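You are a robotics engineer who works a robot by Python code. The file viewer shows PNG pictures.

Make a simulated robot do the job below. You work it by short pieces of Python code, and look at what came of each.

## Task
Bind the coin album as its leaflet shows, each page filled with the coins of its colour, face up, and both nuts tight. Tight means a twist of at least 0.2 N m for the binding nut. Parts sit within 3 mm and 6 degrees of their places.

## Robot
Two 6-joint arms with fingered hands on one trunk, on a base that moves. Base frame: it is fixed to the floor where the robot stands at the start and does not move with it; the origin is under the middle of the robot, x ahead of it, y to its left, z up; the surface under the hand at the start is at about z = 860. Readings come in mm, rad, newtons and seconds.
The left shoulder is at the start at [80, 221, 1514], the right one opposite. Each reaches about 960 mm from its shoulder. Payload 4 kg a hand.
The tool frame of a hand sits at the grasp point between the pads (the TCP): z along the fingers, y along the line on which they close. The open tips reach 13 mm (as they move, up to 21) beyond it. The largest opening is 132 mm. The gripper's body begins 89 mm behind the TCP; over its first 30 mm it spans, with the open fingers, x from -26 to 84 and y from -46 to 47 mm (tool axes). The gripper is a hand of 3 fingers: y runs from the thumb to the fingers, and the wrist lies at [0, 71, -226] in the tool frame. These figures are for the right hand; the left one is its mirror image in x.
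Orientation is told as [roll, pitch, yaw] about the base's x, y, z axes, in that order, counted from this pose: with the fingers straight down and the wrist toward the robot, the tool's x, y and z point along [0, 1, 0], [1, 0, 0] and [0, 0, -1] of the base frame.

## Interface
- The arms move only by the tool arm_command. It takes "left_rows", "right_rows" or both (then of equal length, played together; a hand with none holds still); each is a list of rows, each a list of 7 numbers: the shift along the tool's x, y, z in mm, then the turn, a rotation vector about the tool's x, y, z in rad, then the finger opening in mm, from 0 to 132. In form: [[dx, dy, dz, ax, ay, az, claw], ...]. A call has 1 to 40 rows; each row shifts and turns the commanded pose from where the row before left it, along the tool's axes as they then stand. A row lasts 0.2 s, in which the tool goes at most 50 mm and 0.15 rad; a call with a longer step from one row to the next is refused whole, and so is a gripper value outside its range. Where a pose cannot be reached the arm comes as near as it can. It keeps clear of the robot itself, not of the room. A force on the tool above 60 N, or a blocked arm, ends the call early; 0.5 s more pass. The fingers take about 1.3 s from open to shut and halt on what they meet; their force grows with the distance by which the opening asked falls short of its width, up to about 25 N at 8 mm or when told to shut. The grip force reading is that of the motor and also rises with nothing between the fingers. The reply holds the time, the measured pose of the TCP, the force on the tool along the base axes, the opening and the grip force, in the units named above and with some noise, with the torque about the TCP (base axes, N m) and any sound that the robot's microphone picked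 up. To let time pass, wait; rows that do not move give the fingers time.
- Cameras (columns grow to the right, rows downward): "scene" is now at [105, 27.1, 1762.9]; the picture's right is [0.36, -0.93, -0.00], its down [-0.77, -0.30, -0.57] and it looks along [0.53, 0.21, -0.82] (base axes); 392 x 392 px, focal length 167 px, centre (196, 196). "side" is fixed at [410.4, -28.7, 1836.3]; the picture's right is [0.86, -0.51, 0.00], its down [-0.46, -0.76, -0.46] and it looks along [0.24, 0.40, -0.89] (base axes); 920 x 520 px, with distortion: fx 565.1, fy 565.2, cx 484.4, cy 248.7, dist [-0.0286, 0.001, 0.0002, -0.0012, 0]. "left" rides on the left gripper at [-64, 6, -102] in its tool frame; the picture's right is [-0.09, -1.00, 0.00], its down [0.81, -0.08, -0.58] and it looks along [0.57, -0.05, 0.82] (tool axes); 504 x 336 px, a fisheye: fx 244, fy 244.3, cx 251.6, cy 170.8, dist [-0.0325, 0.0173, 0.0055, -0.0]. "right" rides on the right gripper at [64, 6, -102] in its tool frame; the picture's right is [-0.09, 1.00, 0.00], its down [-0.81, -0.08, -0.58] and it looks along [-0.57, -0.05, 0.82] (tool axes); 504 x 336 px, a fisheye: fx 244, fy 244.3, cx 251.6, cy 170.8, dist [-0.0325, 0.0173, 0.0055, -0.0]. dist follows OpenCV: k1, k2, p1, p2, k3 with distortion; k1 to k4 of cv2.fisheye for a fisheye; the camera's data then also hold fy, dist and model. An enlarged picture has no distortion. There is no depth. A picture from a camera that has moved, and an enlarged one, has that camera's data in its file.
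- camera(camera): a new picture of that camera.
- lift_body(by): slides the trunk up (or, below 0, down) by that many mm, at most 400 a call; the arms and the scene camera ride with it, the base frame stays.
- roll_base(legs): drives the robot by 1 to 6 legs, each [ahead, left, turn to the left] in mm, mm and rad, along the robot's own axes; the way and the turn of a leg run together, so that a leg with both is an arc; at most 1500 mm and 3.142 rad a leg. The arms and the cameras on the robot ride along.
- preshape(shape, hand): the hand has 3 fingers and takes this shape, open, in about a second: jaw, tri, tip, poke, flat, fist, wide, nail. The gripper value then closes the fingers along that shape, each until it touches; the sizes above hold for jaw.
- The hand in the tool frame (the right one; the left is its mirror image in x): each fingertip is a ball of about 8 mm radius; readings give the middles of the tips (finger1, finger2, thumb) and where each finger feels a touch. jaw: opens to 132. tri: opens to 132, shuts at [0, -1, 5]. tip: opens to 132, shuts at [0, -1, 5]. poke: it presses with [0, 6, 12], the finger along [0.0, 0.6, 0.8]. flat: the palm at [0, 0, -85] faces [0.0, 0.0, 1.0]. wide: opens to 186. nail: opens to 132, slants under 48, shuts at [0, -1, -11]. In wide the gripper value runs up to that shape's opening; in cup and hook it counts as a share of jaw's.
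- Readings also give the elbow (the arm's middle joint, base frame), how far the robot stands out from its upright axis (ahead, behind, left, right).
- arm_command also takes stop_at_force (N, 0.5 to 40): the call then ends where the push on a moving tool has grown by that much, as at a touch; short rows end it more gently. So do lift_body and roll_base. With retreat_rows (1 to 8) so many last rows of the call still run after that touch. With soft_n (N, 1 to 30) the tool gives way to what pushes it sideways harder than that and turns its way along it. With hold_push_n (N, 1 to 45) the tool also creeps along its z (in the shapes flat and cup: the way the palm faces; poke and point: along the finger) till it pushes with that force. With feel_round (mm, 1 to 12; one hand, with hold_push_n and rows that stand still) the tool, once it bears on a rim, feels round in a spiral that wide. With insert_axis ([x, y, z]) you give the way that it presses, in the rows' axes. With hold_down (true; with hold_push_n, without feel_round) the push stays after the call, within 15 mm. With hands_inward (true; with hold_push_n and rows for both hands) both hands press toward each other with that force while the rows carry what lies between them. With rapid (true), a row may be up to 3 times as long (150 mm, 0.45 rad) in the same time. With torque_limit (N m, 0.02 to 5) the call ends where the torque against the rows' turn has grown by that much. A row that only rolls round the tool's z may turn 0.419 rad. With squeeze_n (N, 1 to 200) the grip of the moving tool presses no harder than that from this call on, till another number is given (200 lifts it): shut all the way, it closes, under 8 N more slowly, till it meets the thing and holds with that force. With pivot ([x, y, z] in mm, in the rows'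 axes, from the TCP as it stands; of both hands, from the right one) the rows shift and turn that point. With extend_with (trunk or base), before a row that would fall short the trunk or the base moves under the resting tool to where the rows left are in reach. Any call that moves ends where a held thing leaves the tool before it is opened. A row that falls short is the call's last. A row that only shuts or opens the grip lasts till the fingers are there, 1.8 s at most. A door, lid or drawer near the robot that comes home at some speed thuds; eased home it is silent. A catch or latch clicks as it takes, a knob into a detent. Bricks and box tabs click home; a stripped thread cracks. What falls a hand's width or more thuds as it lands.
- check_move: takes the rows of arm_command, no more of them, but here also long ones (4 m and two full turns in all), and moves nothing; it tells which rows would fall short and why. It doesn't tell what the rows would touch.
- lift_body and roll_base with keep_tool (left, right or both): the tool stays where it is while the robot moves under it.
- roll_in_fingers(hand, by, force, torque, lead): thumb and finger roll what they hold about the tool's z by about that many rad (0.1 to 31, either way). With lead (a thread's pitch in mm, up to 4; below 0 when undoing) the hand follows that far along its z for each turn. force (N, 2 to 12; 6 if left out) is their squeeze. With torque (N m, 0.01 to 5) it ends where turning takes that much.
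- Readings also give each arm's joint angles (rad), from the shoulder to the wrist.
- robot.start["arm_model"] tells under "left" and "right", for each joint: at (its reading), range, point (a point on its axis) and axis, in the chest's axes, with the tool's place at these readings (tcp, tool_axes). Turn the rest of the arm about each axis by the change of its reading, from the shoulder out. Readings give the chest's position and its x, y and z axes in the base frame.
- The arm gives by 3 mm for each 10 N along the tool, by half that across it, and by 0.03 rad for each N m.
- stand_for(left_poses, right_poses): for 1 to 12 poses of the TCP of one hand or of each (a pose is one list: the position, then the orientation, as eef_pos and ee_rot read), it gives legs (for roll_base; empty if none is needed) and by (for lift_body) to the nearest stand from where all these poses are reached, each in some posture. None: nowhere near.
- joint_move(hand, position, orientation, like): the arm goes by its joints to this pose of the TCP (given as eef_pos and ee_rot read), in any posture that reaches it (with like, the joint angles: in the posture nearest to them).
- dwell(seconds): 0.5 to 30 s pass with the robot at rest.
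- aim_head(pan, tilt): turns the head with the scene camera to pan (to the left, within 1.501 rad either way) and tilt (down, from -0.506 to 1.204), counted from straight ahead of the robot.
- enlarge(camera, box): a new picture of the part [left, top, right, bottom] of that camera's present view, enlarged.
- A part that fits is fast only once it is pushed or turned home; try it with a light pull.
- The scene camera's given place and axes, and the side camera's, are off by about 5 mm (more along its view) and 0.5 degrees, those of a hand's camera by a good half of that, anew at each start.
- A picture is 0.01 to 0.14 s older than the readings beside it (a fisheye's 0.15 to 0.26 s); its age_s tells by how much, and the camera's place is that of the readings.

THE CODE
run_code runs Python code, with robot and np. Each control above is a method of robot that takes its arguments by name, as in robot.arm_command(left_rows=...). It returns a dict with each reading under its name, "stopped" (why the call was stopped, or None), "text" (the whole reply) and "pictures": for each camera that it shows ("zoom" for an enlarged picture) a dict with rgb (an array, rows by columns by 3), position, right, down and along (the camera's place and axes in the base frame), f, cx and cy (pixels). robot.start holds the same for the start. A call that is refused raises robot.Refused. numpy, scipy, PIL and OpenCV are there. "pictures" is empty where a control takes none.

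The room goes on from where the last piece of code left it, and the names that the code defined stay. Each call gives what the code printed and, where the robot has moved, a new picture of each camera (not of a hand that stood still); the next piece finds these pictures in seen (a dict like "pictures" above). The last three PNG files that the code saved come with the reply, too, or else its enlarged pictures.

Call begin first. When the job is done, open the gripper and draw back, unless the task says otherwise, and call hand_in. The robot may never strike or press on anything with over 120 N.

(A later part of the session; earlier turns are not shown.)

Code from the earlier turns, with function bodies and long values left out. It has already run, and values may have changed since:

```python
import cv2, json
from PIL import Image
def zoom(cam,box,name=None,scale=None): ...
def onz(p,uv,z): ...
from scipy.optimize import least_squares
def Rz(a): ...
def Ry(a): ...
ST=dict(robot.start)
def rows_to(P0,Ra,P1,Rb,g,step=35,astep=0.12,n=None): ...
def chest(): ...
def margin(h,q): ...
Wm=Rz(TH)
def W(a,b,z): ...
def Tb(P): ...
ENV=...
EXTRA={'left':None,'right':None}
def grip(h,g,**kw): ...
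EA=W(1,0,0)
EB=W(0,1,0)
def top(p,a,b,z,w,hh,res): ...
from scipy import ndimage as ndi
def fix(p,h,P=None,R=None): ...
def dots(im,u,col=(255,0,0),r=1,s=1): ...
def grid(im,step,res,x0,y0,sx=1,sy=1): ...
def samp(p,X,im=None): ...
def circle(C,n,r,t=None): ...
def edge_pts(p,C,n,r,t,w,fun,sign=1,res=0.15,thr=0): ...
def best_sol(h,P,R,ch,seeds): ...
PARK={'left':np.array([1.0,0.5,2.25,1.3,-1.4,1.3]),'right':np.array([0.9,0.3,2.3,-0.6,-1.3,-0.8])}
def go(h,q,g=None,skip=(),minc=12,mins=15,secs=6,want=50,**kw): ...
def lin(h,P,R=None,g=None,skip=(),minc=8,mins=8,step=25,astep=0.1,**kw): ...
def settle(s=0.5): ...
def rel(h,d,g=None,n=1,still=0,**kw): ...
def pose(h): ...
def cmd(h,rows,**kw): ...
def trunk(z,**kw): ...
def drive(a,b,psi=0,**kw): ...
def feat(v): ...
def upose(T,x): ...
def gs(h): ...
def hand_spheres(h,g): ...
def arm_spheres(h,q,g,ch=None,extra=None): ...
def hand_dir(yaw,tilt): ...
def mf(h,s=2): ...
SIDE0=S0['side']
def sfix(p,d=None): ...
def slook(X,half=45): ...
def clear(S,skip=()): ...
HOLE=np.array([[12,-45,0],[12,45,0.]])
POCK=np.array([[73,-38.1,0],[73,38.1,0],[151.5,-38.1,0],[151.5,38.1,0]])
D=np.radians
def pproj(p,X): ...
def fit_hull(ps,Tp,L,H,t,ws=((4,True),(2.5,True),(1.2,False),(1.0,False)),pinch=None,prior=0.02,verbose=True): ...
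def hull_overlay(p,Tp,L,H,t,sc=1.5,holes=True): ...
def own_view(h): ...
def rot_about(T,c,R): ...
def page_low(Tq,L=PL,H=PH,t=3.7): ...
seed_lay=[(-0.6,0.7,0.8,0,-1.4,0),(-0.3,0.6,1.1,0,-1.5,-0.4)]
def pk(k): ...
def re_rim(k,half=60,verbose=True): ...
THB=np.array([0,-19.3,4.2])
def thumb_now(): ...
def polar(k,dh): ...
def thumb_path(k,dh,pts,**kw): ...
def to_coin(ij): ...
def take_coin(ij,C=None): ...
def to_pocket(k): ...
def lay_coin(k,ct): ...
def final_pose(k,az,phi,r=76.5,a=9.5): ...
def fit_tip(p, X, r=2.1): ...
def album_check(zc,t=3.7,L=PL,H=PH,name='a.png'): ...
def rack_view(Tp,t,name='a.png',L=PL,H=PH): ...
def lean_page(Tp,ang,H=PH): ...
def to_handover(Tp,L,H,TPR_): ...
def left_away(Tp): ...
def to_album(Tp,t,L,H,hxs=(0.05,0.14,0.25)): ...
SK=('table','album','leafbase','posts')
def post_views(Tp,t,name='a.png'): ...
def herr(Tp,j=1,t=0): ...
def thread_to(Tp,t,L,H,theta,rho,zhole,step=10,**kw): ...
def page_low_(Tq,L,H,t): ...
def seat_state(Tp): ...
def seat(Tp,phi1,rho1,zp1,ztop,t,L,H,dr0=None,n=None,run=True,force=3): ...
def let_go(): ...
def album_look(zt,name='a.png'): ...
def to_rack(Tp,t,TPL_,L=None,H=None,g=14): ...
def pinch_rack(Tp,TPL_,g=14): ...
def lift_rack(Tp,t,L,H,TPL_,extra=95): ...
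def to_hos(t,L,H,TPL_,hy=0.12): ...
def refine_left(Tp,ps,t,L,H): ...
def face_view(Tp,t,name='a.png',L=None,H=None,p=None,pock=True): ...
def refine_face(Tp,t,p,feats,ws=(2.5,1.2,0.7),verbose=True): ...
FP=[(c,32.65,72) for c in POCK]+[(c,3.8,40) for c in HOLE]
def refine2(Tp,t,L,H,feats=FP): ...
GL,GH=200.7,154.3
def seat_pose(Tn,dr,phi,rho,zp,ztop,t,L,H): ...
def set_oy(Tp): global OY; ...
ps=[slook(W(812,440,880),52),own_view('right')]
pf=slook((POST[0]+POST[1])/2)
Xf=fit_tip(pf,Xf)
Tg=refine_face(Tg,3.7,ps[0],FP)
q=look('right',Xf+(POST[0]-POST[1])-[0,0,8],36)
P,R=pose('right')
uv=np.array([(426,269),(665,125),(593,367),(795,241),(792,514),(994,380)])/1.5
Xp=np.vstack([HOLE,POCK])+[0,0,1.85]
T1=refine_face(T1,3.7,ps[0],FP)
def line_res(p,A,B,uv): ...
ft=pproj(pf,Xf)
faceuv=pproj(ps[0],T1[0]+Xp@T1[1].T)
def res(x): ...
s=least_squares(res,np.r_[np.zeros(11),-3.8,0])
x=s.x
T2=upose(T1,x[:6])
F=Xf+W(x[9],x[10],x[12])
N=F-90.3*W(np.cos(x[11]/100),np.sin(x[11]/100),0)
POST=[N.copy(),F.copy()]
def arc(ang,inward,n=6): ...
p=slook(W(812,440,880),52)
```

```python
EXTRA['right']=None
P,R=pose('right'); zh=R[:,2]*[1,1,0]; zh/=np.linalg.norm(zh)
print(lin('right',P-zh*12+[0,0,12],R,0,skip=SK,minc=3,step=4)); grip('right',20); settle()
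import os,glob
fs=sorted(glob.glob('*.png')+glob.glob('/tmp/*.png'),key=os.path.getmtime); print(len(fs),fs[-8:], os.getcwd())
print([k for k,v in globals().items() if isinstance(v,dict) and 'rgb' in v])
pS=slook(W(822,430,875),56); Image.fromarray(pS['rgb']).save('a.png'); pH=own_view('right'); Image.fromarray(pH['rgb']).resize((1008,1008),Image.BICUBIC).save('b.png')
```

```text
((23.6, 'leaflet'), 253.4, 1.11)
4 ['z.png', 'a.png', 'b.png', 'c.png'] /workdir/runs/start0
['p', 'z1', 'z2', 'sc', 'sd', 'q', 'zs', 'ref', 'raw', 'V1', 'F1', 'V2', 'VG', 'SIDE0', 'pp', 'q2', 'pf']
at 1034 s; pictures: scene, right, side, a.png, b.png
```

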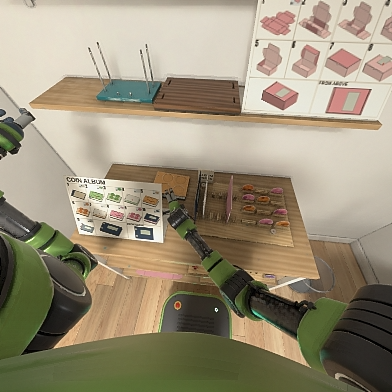

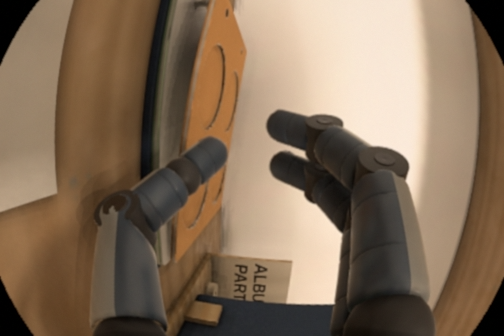

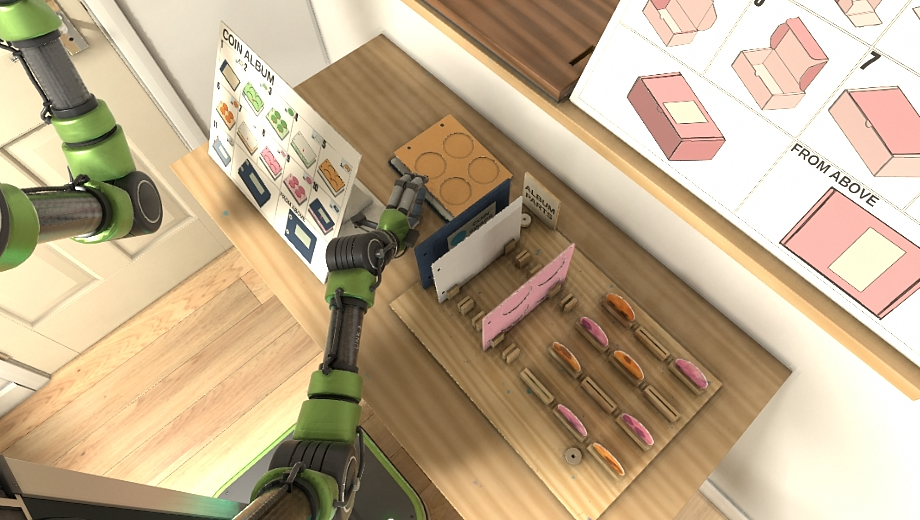

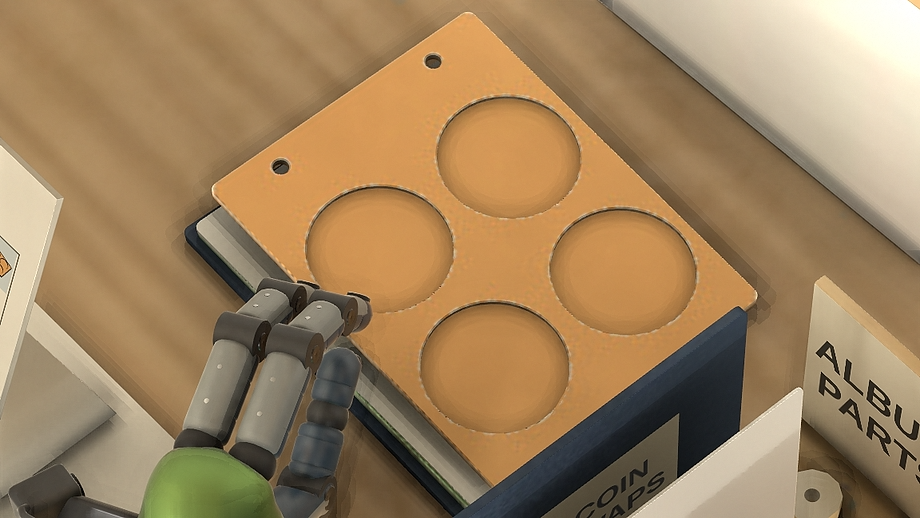

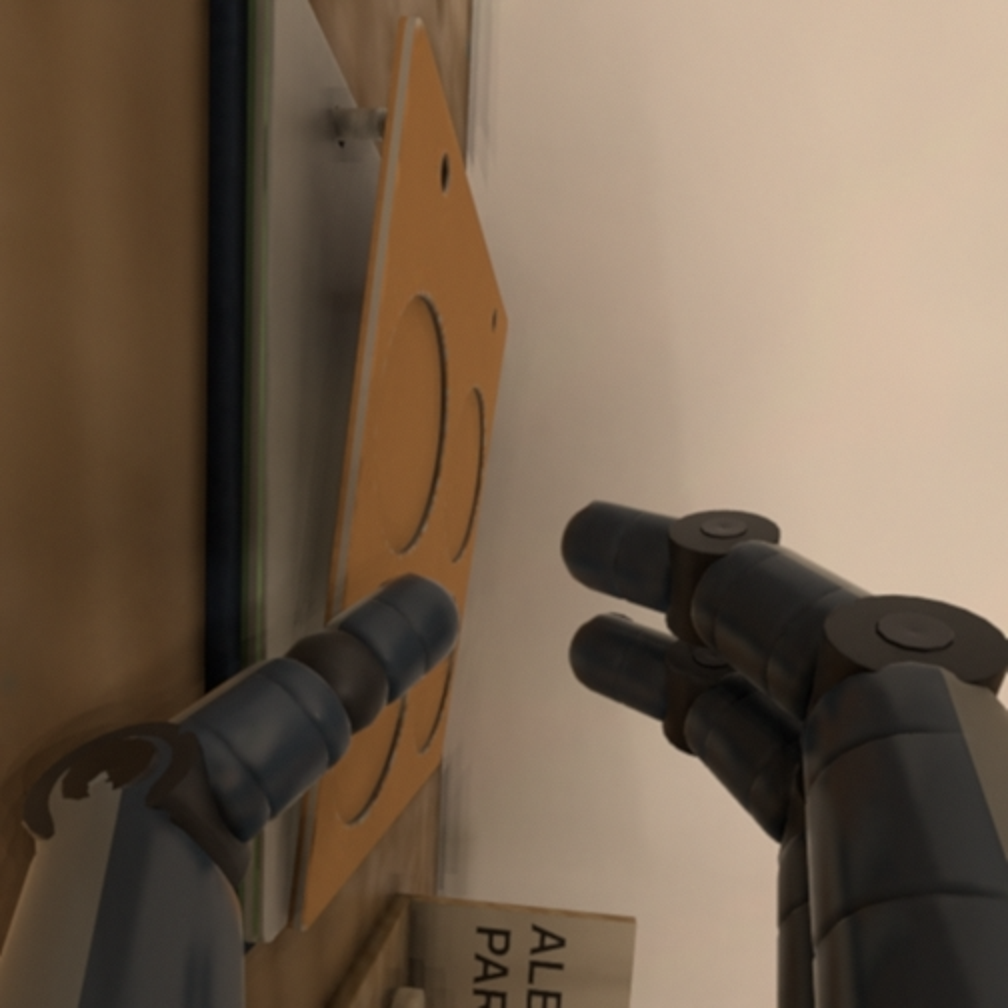

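```python
def cover_edges(p,a0,b0,bs=(510,480,380,360),aa=(742,748)):
    out=[]
    for b in bs:
        a=np.arange(a0-12,a0+8,0.05); v=np.log(samp(p,np.array([[W(x,b+db,861) for x in a] for db in np.linspace(-4,4,9)])).mean(-1)+8).mean(0); g=ndi.gaussian_filter1d(v,6,order=1); out.append(a[np.nanargmin(g[20:-20])+20])
    o2=[]
    for a in aa:
        b=np.arange(b0-5,b0+8,0.05); v=np.log(samp(p,np.array([[W(a+da,x,864) for x in b] for da in np.linspace(-2,2,5)])).mean(-1)+8).mean(0); g=ndi.gaussian_filter1d(v,6,order=1); o2.append(b[np.nanargmax(g[20:-20])+20])
    return np.round(out,2),np.round(o2,2)
bs=(518,500,480,390,375,360)
for pp_ in (ps[0],pS): print(cover_edges(pp_,733,527,bs))
print(cover_edges(sfix(SIDE0),724,520,bs))
def tips_pose(a,b,yaw,ztip=889.4,zs=869.2,u_tip=10,t=3.7,L=200.7):
    al=np.arcsin((ztip-zs)/(L-u_tip)); R=Wm@Rz(D(yaw))@np.array([[0,1,0],[-1,0,0],[0,0,1.]])@Ry(al); o=W(a,b,0)-R@[12,0,0]; o[2]=ztip-(R@[u_tip,0,-t/2])[2]; return (o,R)
uvh=np.array([(281,166),(433,61)]); Xh=onz(pS,uvh,892.9); m=Tb(Xh.mean(0)); d=Tb(Xh[1]-Xh[0]); print(Tb(Xh))
T3=tips_pose(m[0],m[1],np.degrees(np.arctan2(d[1],d[0])),u_tip=8); T3=refine_face(T3,3.7,pS,FP)
T4,n=fit_hull([pS,pH],T3,GL,GH,3.7,ws=((2.5,True),(1.2,False),(1.0,False))); T4=refine_face(T4,3.7,pS,FP); print(page_low(T3),page_low(T4))
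Image.fromarray(hull_overlay(pH,T3,GL,GH,3.7,sc=2)).save('b.png'); face_view(T3,3.7,p=pS)
print([Tb(x).round(1) for x in POST])
```

```text
(array([739.95, 739.65, 738.9 , 734.95, 734.45, 739.7 ]), array([531.45, 531.55]))
(array([739.65, 738.7 , 722.15, 736.2 , 735.45, 734.7 ]), array([532.8, 530.4]))
(array([728.9 , 728.6 , 728.85, 728.1 , 728.  , 728.25]), array([524.85, 524.45]))
[[789.51  515.342 892.9  ]
 [879.576 513.031 892.9  ]]
face inliers 285 / 361 holes [[789.2, 515.1, 890.8], [879.2, 512.7, 890.8]]
hull inliers [(88, 134), (76, 134)]
face inliers 191 / 362 holes [[789.5, 515.3, 889.8], [879.5, 512.5, 890.0]]
[890.2 890.2 869.2 869.2] [889.  889.3 871.2 870.8]
[array([777.1, 518. , 889.4]), array([867.3, 514.6, 889.4])]
at 1034 s; pictures: b.png, a.png
```

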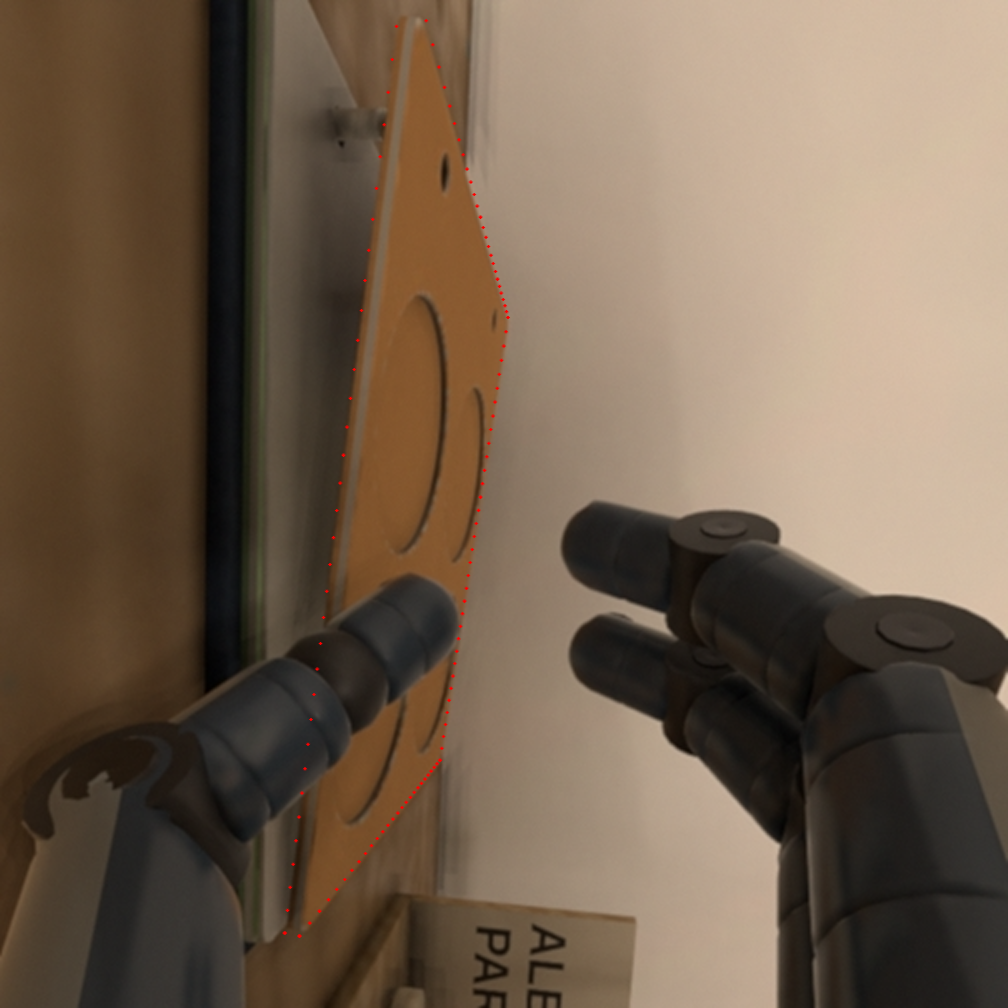

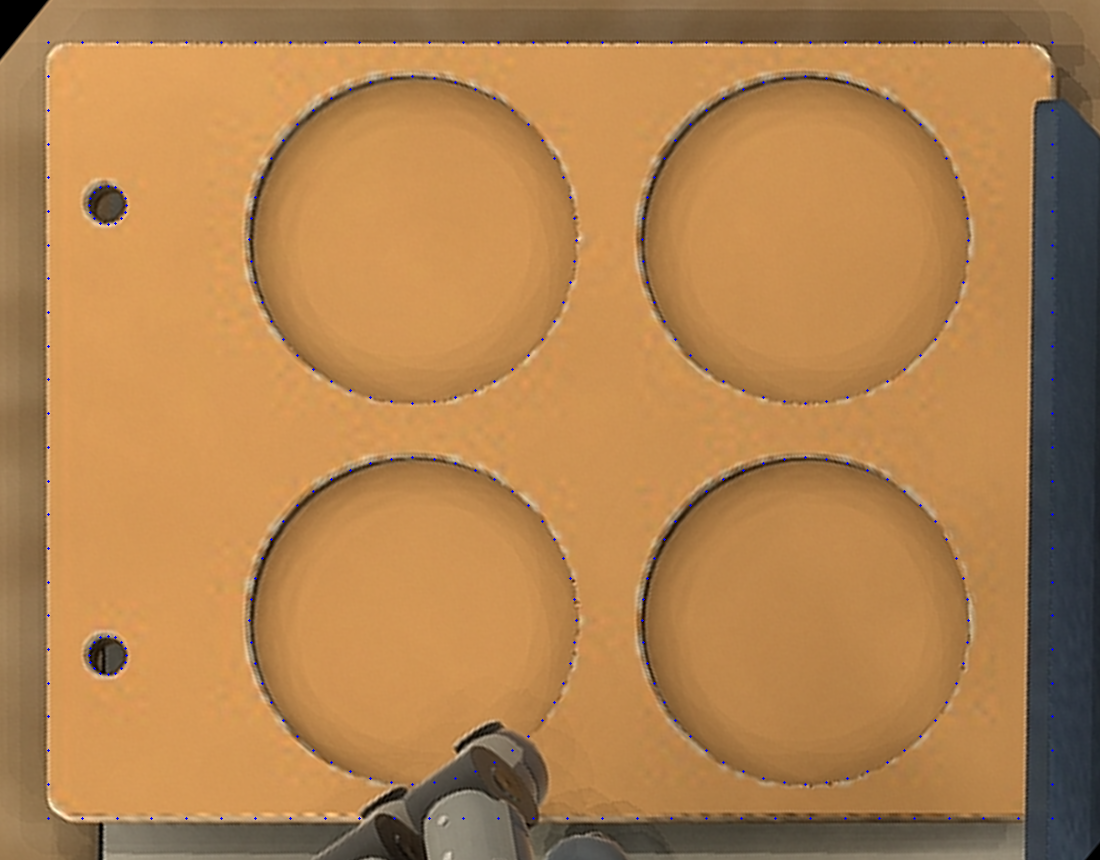

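```python
print(lin('right',pose('right')[0]+W(30,-30,100),None,20,skip=SK)); print(go('right',PARK['right'],20,secs=8))
pS=slook(W(822,430,875),56)
A=top(ps[0],744,522,864,400,300,0.1); B=top(pS,744,522,864,400,300,0.1); 
A2=top(ps[0],738,372,864,400,300,0.1); B2=top(pS,738,372,864,400,300,0.1)
Image.fromarray(np.vstack([np.hstack([grid(A,5,0.1,522,744,-1,-1),grid(B,5,0.1,522,744,-1,-1)]),np.hstack([grid(A2,5,0.1,372,738,-1,-1),grid(B2,5,0.1,372,738,-1,-1)])])).save('a.png')
print(cover_edges(pS,733,527,tuple(range(520,340,-15))))
Image.fromarray(grid(top(pS,812,425,869,920,760,0.25),20,0.25,425,812,-1,-1)).save('c.png')
```

```text
((17.2, 'rack'), 254.9, 0.86)
path clearances [22, 79, 78, 55, 51, 61, 154]
((21.2, 'rack'), 283.4, 0.27)
(array([739.75, 739.  , 735.9 , 739.95, 739.75, 738.95, 738.2 , 737.45, 736.7 , 735.95, 735.2 , 734.45]), array([532.8, 530.4]))
at 1046 s; pictures: scene, right, side, a.png, c.png
```

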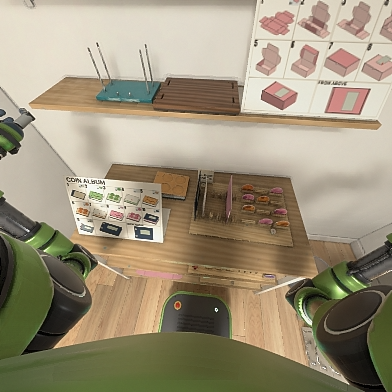

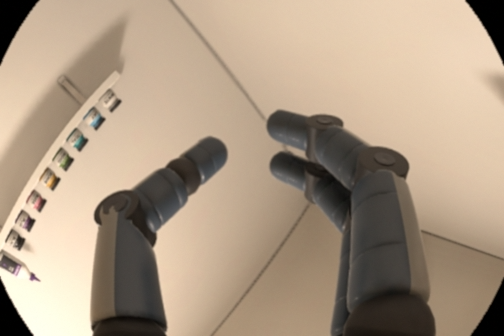

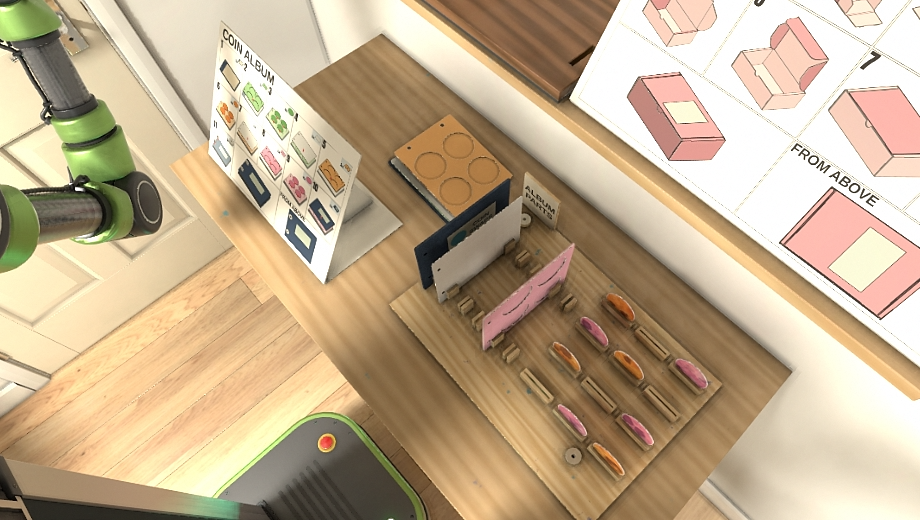

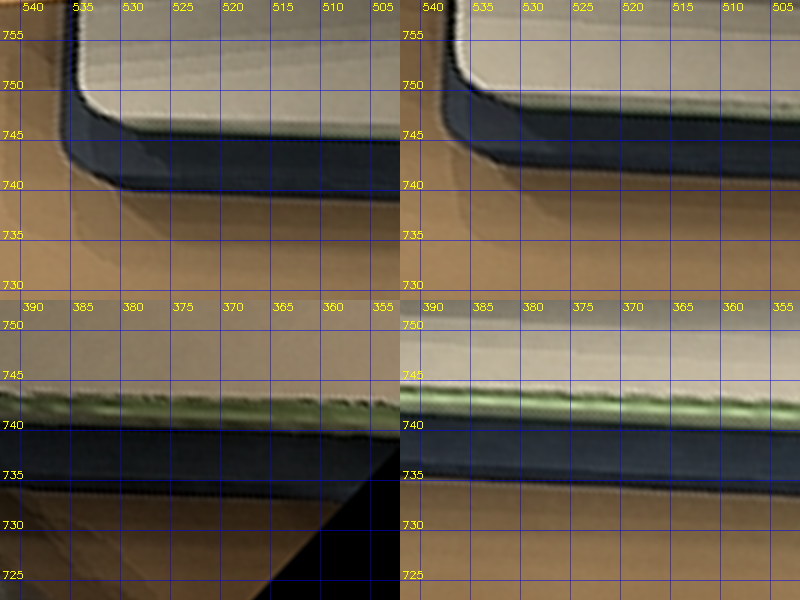

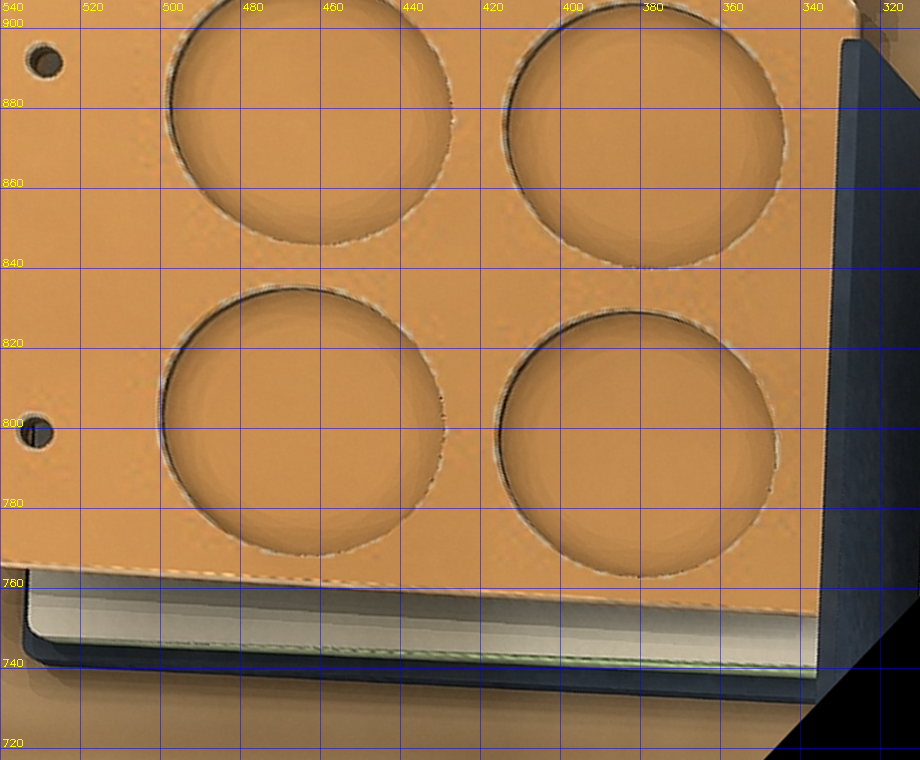

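```python
POST=[W(779.4,520.0,889.4),W(869.5,515.5,889.4)]
ENV['album']=([732,322,850],[915,540,872]); ENV['posts']=([755,330,860],[915,530,880]); ENV['spine']=([755,470,860],[915,530,896])
Tp=T3
def thumb_pose(X,az,phi): R=hand_dir(az,phi); return (X-R@THB,R)
def page_pt(Tp,u,v,n): return Tp[0]+Tp[1]@[u,v,n]
for nm,(u,v) in (('p2',(145,-56)),('p0',(66,-56)),('mid',(112,0))):
  X=page_pt(Tp,u,v,8)
  for phi in(46,52,58):
    o=[]
    for az in(20,25,30,35,40,50,60,70):
        cs=[];m=9
        for d in([0,0,0],[-14,5,0],[0,0,50]):
            T=thumb_pose(X+W(*d),az,phi); q=best_sol('right',*T,chest(),seed_lay)
            if q is None: cs.append((-99,'')); continue
            cs.append(clear(arm_spheres('right',q,20),('album','table','posts','spine'))); m=min(m,margin('right',q))
        o.append((az,round(min(cs)[0]),round(m,2)))
    print(nm,phi,o)
H_=hand_spheres('right',20); R=hand_dir(30,52); print(np.c_[H_[:,:3],H_[:,3],(H_[:,:3]-THB)@R[2]-H_[:,3]].round(1)[np.argsort((H_[:,:3]-THB)@R[2]-H_[:,3])][:8])
```

```text
p2 46 [(20, 4, 0.33), (25, 10, 0.33), (30, 18, 0.32), (35, 25, 0.32), (40, 28, 0.32), (50, 17, 0.33), (60, 8, 0.35), (70, 2, 0.37)]
p2 52 [(20, 15, 0.28), (25, 19, 0.27), (30, 24, 0.27), (35, 29, 0.27), (40, 35, 0.27), (50, 32, 0.28), (60, 24, 0.31), (70, 19, 0.34)]
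p2 58 [(20, 24, 0.27), (25, 27, 0.26), (30, 31, 0.26), (35, 34, 0.26), (40, 38, 0.26), (50, 43, 0.27), (60, -99, 0.3), (70, -99, 0.34)]
p0 46 [(20, -99, 0.37), (25, -99, 0.44), (30, -28, 0.28), (35, -22, 0.32), (40, -14, 0.33), (50, -3, 0.22), (60, -99, 0.36), (70, -99, 0.41)]
p0 52 [(20, -99, 9), (25, -99, 9), (30, -99, 9), (35, -99, 9), (40, -99, 0.21), (50, -99, 9), (60, -99, 9), (70, -99, 9)]
p0 58 [(20, -99, 9), (25, -99, 9), (30, -99, 9), (35, -99, 9), (40, -99, 9), (50, -99, 9), (60, -99, 9), (70, -99, 9)]
mid 46 [(20, -99, 0.18), (25, -99, 0.31), (30, -99, 0.34), (35, -99, 0.35), (40, -99, 0.32), (50, -99, 9), (60, -99, 9), (70, -99, 9)]
mid 52 [(20, -99, 9), (25, -99, 9), (30, -99, 9), (35, -99, 9), (40, -99, 9), (50, -99, 9), (60, -99, 9), (70, -99, 9)]
mid 58 [(20, -99, 9), (25, -99, 9), (30, -99, 9), (35, -99, 9), (40, -99, 9), (50, -99, 9), (60, -99, 9), (70, -99, 9)]
[[  0.  -18.9   4.    9.1  -8.7]
 [  0.  -24.5  -5.5  10.1  -5.7]
 [  0.  -30.2 -14.9  10.1  -1.7]
 [  0.  -35.9 -24.4  10.1   2.2]
 [  0.  -41.6 -33.9  10.1   6.2]
 [  0.  -47.3 -43.4  11.1   9.2]
 [ 12.   18.1   5.    8.1  14.3]
 [-12.   18.1   5.    8.1  14.3]]
at 1046 s; pictures: none, as the robot has not moved
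```

```python
trunk(1410); drive(108,350,0)
for nm,(u,v) in (('p2',(145,-56)),('p0',(66,-56)),('mid',(112,0)),('p3',(150,20)),('p1',(70,20))):
  X=page_pt(Tp,u,v,8)
  for phi in(46,52):
    o=[]
    for az in(20,30,40,50,60,70):
        cs=[];m=9
        for d in([0,0,0],[-14,5,0],[0,0,50]):
            T=thumb_pose(X+W(*d),az,phi); q=best_sol('right',*T,chest(),seed_lay)
            if q is None: cs.append((-99,'')); continue
            cs.append(clear(arm_spheres('right',q,20),('album','table','posts','spine'))); m=min(m,margin('right',q))
        o.append((az,round(min(cs)[0]),round(m,2)))
    print(nm,phi,o)
```

```text
trunk [  58.3  230.  1411.9] None
base (array([ 108.157,  348.48 , 1411.506]), np.float64(0.00026787009679457574)) [30.4, 366.2, 0.231] None
p2 46 [(20, 5, 0.21), (30, 19, 0.21), (40, 28, 0.21), (50, 17, 0.22), (60, 8, 0.23), (70, 2, 0.24)]
p2 52 [(20, 13, 0.12), (30, 24, 0.12), (40, 35, 0.13), (50, 32, 0.14), (60, 24, 0.16), (70, 19, 0.19)]
p0 46 [(20, -33, 0.26), (30, -27, 0.26), (40, -17, 0.26), (50, -4, 0.27), (60, 10, 0.28), (70, 24, 0.3)]
p0 52 [(20, -35, 0.19), (30, -28, 0.19), (40, -18, 0.19), (50, -8, 0.2), (60, 1, 0.22), (70, 10, 0.25)]
mid 46 [(20, 18, 0.34), (30, 31, 0.34), (40, 43, 0.34), (50, 41, 0.36), (60, 40, 0.38), (70, 33, 0.42)]
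mid 52 [(20, 19, 0.28), (30, 29, 0.28), (40, 38, 0.3), (50, 47, 0.32), (60, 55, 0.35), (70, 50, 0.35)]
p3 46 [(20, 39, 0.36), (30, 34, 0.36), (40, 21, 0.37), (50, 10, 0.39), (60, 1, 0.42), (70, -4, 0.4)]
p3 52 [(20, 50, 0.31), (30, 44, 0.31), (40, 34, 0.32), (50, 25, 0.35), (60, 18, 0.38), (70, -99, 0.44)]
p1 46 [(20, -6, 0.45), (30, 6, 0.45), (40, 20, 0.46), (50, 33, 0.36), (60, -99, 0.41), (70, -99, 0.34)]
p1 52 [(20, -99, 0.3), (30, -99, 0.32), (40, -99, 0.22), (50, -99, 0.39), (60, -99, 9), (70, -99, 9)]
at 1049 s; pictures: scene, right, left, side
```

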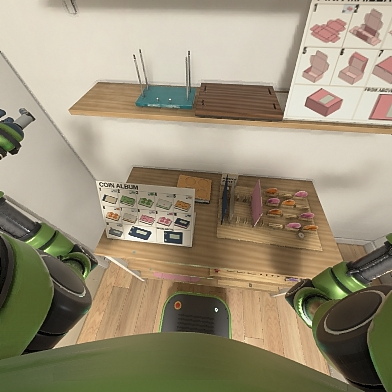

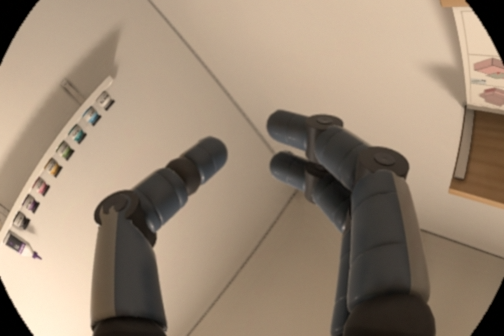

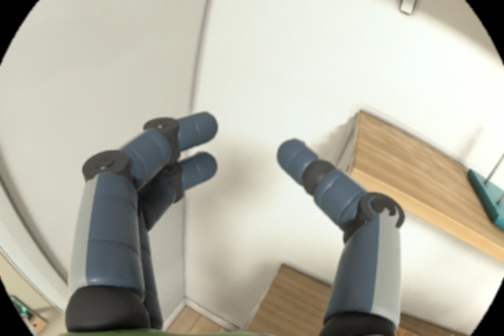

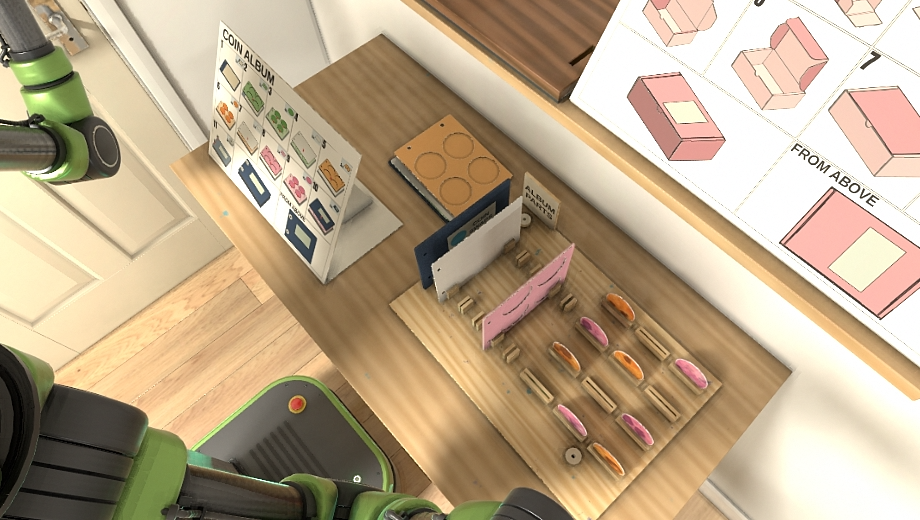

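```python
SKA=('album','table','posts','spine')
FH=[(c,3.8,60) for c in HOLE]+[(c,32.65,40) for c in POCK[:2]]
def track(Tp,name='a.png',ws=(2.5,1.2,0.7),feats=FH,t=3.7):
    p=slook(Tp[0]+Tp[1]@[40,0,0],45); T=refine_face(Tp,t,p,feats,ws=ws); print('need',herr(T,0,t).round(1),herr(T,1,t).round(1))
    im=cv2.resize(p['rgb'],None,fx=1.5,fy=1.5,interpolation=cv2.INTER_CUBIC)
    for c,r,n in feats: dots(im,pproj(p,circle(T[0]+T[1]@(c+[0,0,t/2]),T[1][:,2],r)[::(6 if r<5 else 2)]),(0,0,255),s=1.5)
    Image.fromarray(im).save(name); return T
pull=W(-0.95,0.31,0)
X=page_pt(Tp,151.5,-38.1,-0.15)+pull*22; X[2]+=22*0.31*0.107+8.7
T=thumb_pose(X+[0,0,45],45,52); q=best_sol('right',*T,chest(),seed_lay); print(go('right',q,20,secs=10))
print(lin('right',*thumb_pose(X+[0,0,4],45,52),20,skip=SKA,step=10)); settle(); Tp=track(Tp)
r=rel('right',[0,0,-7],n=14,stop_at_force=1.5); print(mf('right'),thumb_now()-X); gs('right')
```

```text
path clearances [72, 46, 56, 40, 38]
((37.9, 'rack'), 347.3, 0.14)
((37.1, 'rack'), 348.2, 0.19)
face inliers 58 / 146 holes [[789.3, 514.2, 890.7], [879.3, 512.5, 890.8]]
need [-9.9  5.6  0.5] [-9.8  2.8  0.5]
[ 0.25  -0.602  3.08 ] [ 1.015 -0.922 -2.549]
w 18.8 g 0.1 tips [[12.0, 17.5, 4.3], [-12.4, 17.8, 4.6], [-0.4, -17.5, 3.9]] touch None F [0.7, -0.9, 2.0]
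at 1064 s; pictures: scene, right, side, a.png
```

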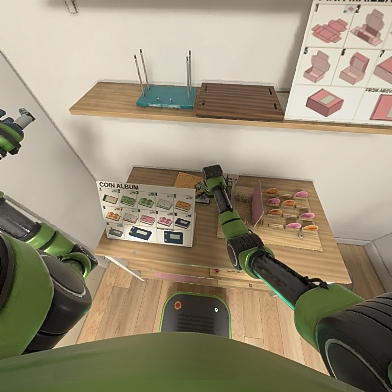

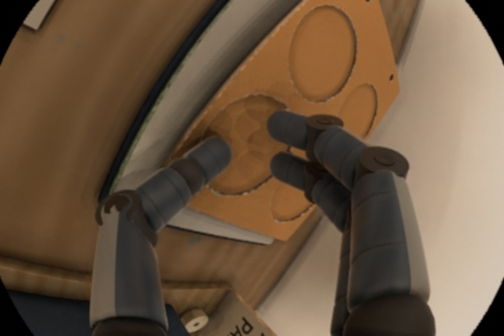

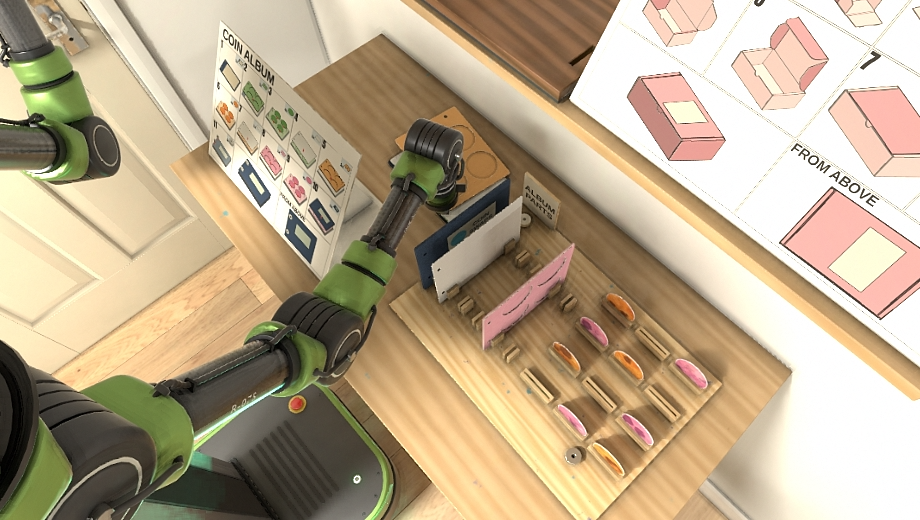

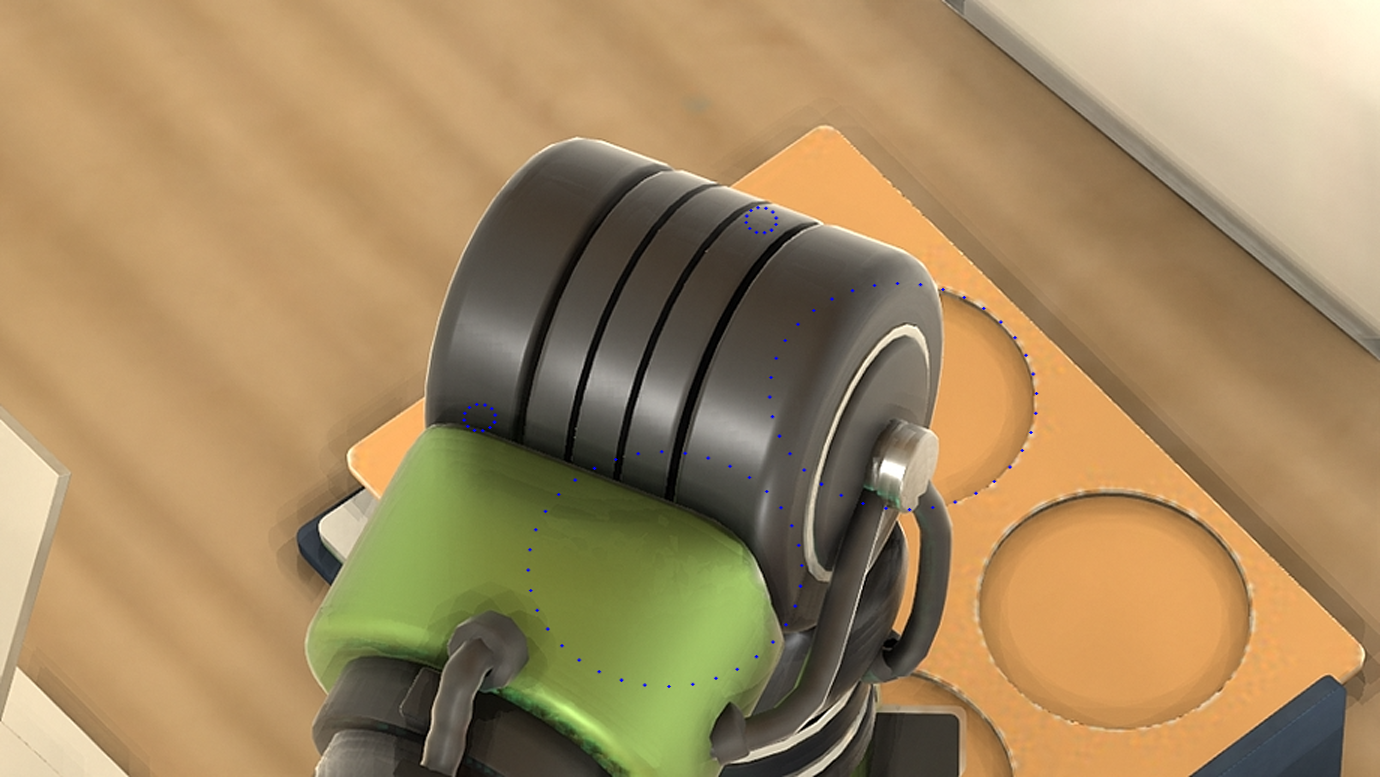

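```python
def track2(Tp,name='a.png',ws=(6,3,1.2,0.7),t=3.7,segs=None,circ=None,show=True):
    p=slook(W(832,440,880),56); fun=lambda v: np.log(v.mean(-1)+8)
    segs=segs or [((8,GH/2),(190,GH/2),(0,1),40),((0,58),(0,72),(-1,0),12),((0,-72),(0,-60),(-1,0),12)]
    circ=circ or [(POCK[3],32.65,72)]
    for w in ws:
        oc=[];ol=[]
        for c,r,n in circ:
            X,st=edge_pts(p,Tp[0]+Tp[1]@(c+[0,0,t/2]),Tp[1][:,2],r,np.linspace(0,2*np.pi,n,endpoint=False),w+0.5,fun,1,res=0.1,thr=0.003)
            oc+=[(*((x-Tp[0])@Tp[1])[:2],c[0],c[1],r) for x in X]
        for A,B,N,n in segs:
            rr=np.arange(-w-1.5,w+1.5,0.1)
            for s_ in np.linspace(0,1,n):
                b=np.array(A)+(np.array(B)-A)*s_; XY=b+rr[:,None]*np.array(N); v=feat(samp(p,(Tp[0]+np.c_[XY,0*rr+t/2]@Tp[1].T)[None]))[0]
                if np.isnan(v).any(): continue
                g=np.linalg.norm(ndi.gaussian_filter1d(v,3,axis=0,order=1,mode='nearest'),axis=1); k=g[12:-12].argmax()+12; ol.append((*XY[k],*b,*N))
        oc=np.array(oc);ol=np.array(ol); mv=lambda c,x: c+x[:2]+x[2]/100*np.c_[-c[:,1],c[:,0]]
        raw=lambda x: np.r_[np.linalg.norm(oc[:,:2]-mv(oc[:,2:4],x),axis=1)-oc[:,4],((ol[:,:2]-mv(ol[:,2:4],x))*ol[:,4:6]).sum(1)]
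        s=least_squares(raw,[0,0,0],loss='cauchy',f_scale=max(0.15,w/5)); e=raw(s.x); Tp=(Tp[0]+Tp[1]@[s.x[0],s.x[1],0],Tp[1]@Rz(s.x[2]/100))
    print('inl',(np.abs(e)<0.3).sum(),'/',len(e),'need',herr(Tp,0,t).round(1),herr(Tp,1,t).round(1))
    if show: Image.fromarray(hull_overlay(p,Tp,GL,GH,t)).save(name)
    return Tp
Tp=track2(T3,show=False)
rel('right',pull*6+[0,0,0.3],n=6); print(mf('right',1)); Tp=track2(Tp)
```

```text
inl 29 / 76 need [-5.6  8.7  0.9] [-5.5  4.8  0.7]
[ 0.464 -0.744  2.06 ]
inl 24 / 77 need [-3.7 12.9  1.3] [-3.6  7.   0.9]
at 1068 s; pictures: scene, right, side, a.png
```

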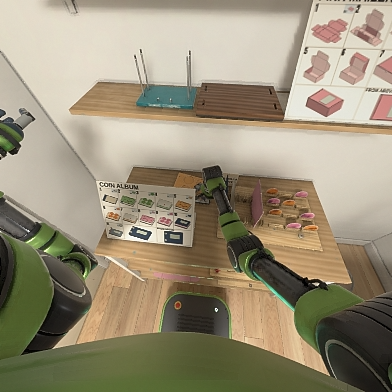

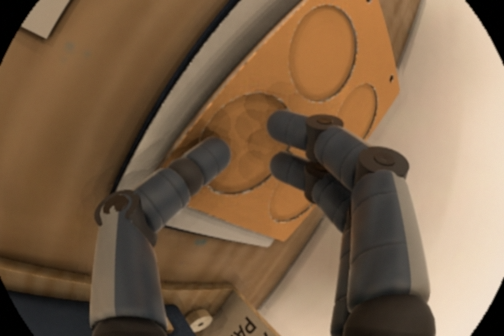

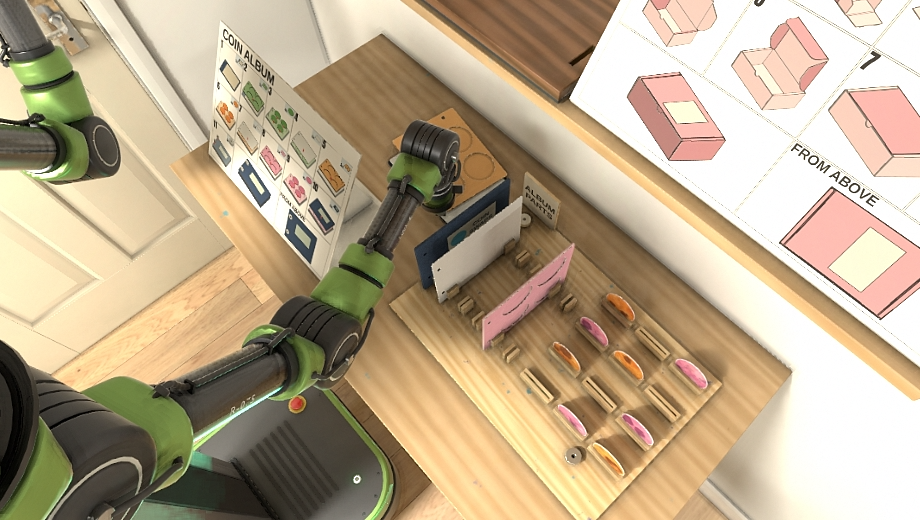

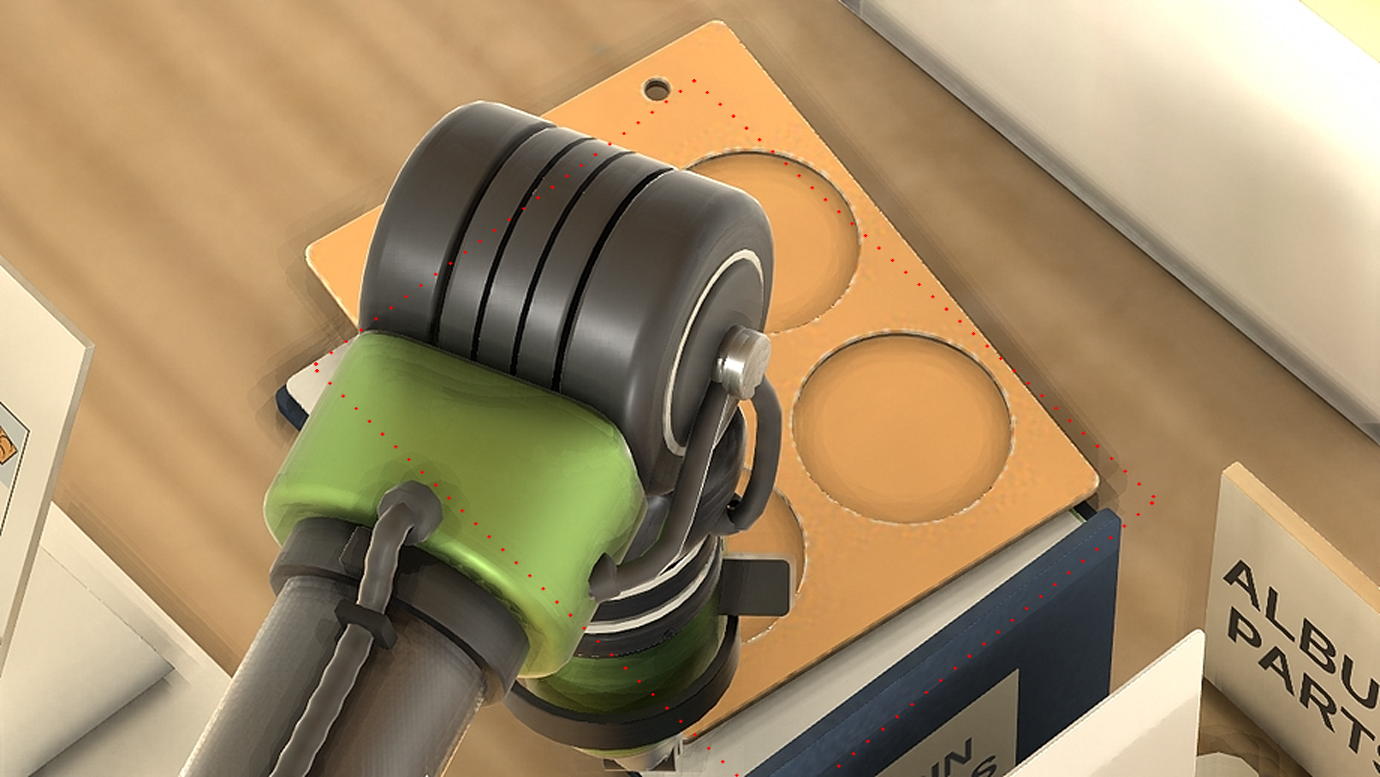

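```python
gs('right'); print(Tb(thumb_now()))
a1=own_view('right')['rgb']; p1=fix(zoom('right',[60,0,396,336]),'right')['rgb']
rel('right',[0,0,4],n=4); settle(); a2=own_view('right')['rgb']
rel('right',[0,0,40],n=4); settle(); a3=own_view('right')['rgb']
Image.fromarray(np.hstack([a1,a2,a3])).save('b.png')
print(go('right',PARK['right'],20,secs=8)); pS=slook(W(832,440,880),62); Image.fromarray(pS['rgb']).resize((1380,780),Image.BICUBIC).save('a.png')
```

```text
w 19.8 g 0.1 tips [[12.0, 17.5, 4.3], [-12.4, 17.8, 4.6], [0.3, -17.7, 3.1]] touch [None, None, [4.7, -22.0, 9.5]] F [0.7, -1.9, 3.8]
[766.866 384.071 883.067]
path clearances [36, 41, 54, 50, 61]
((36.1, 'rack'), 347.8, 0.13)
at 1080 s; pictures: scene, right, side, b.png, a.png
```

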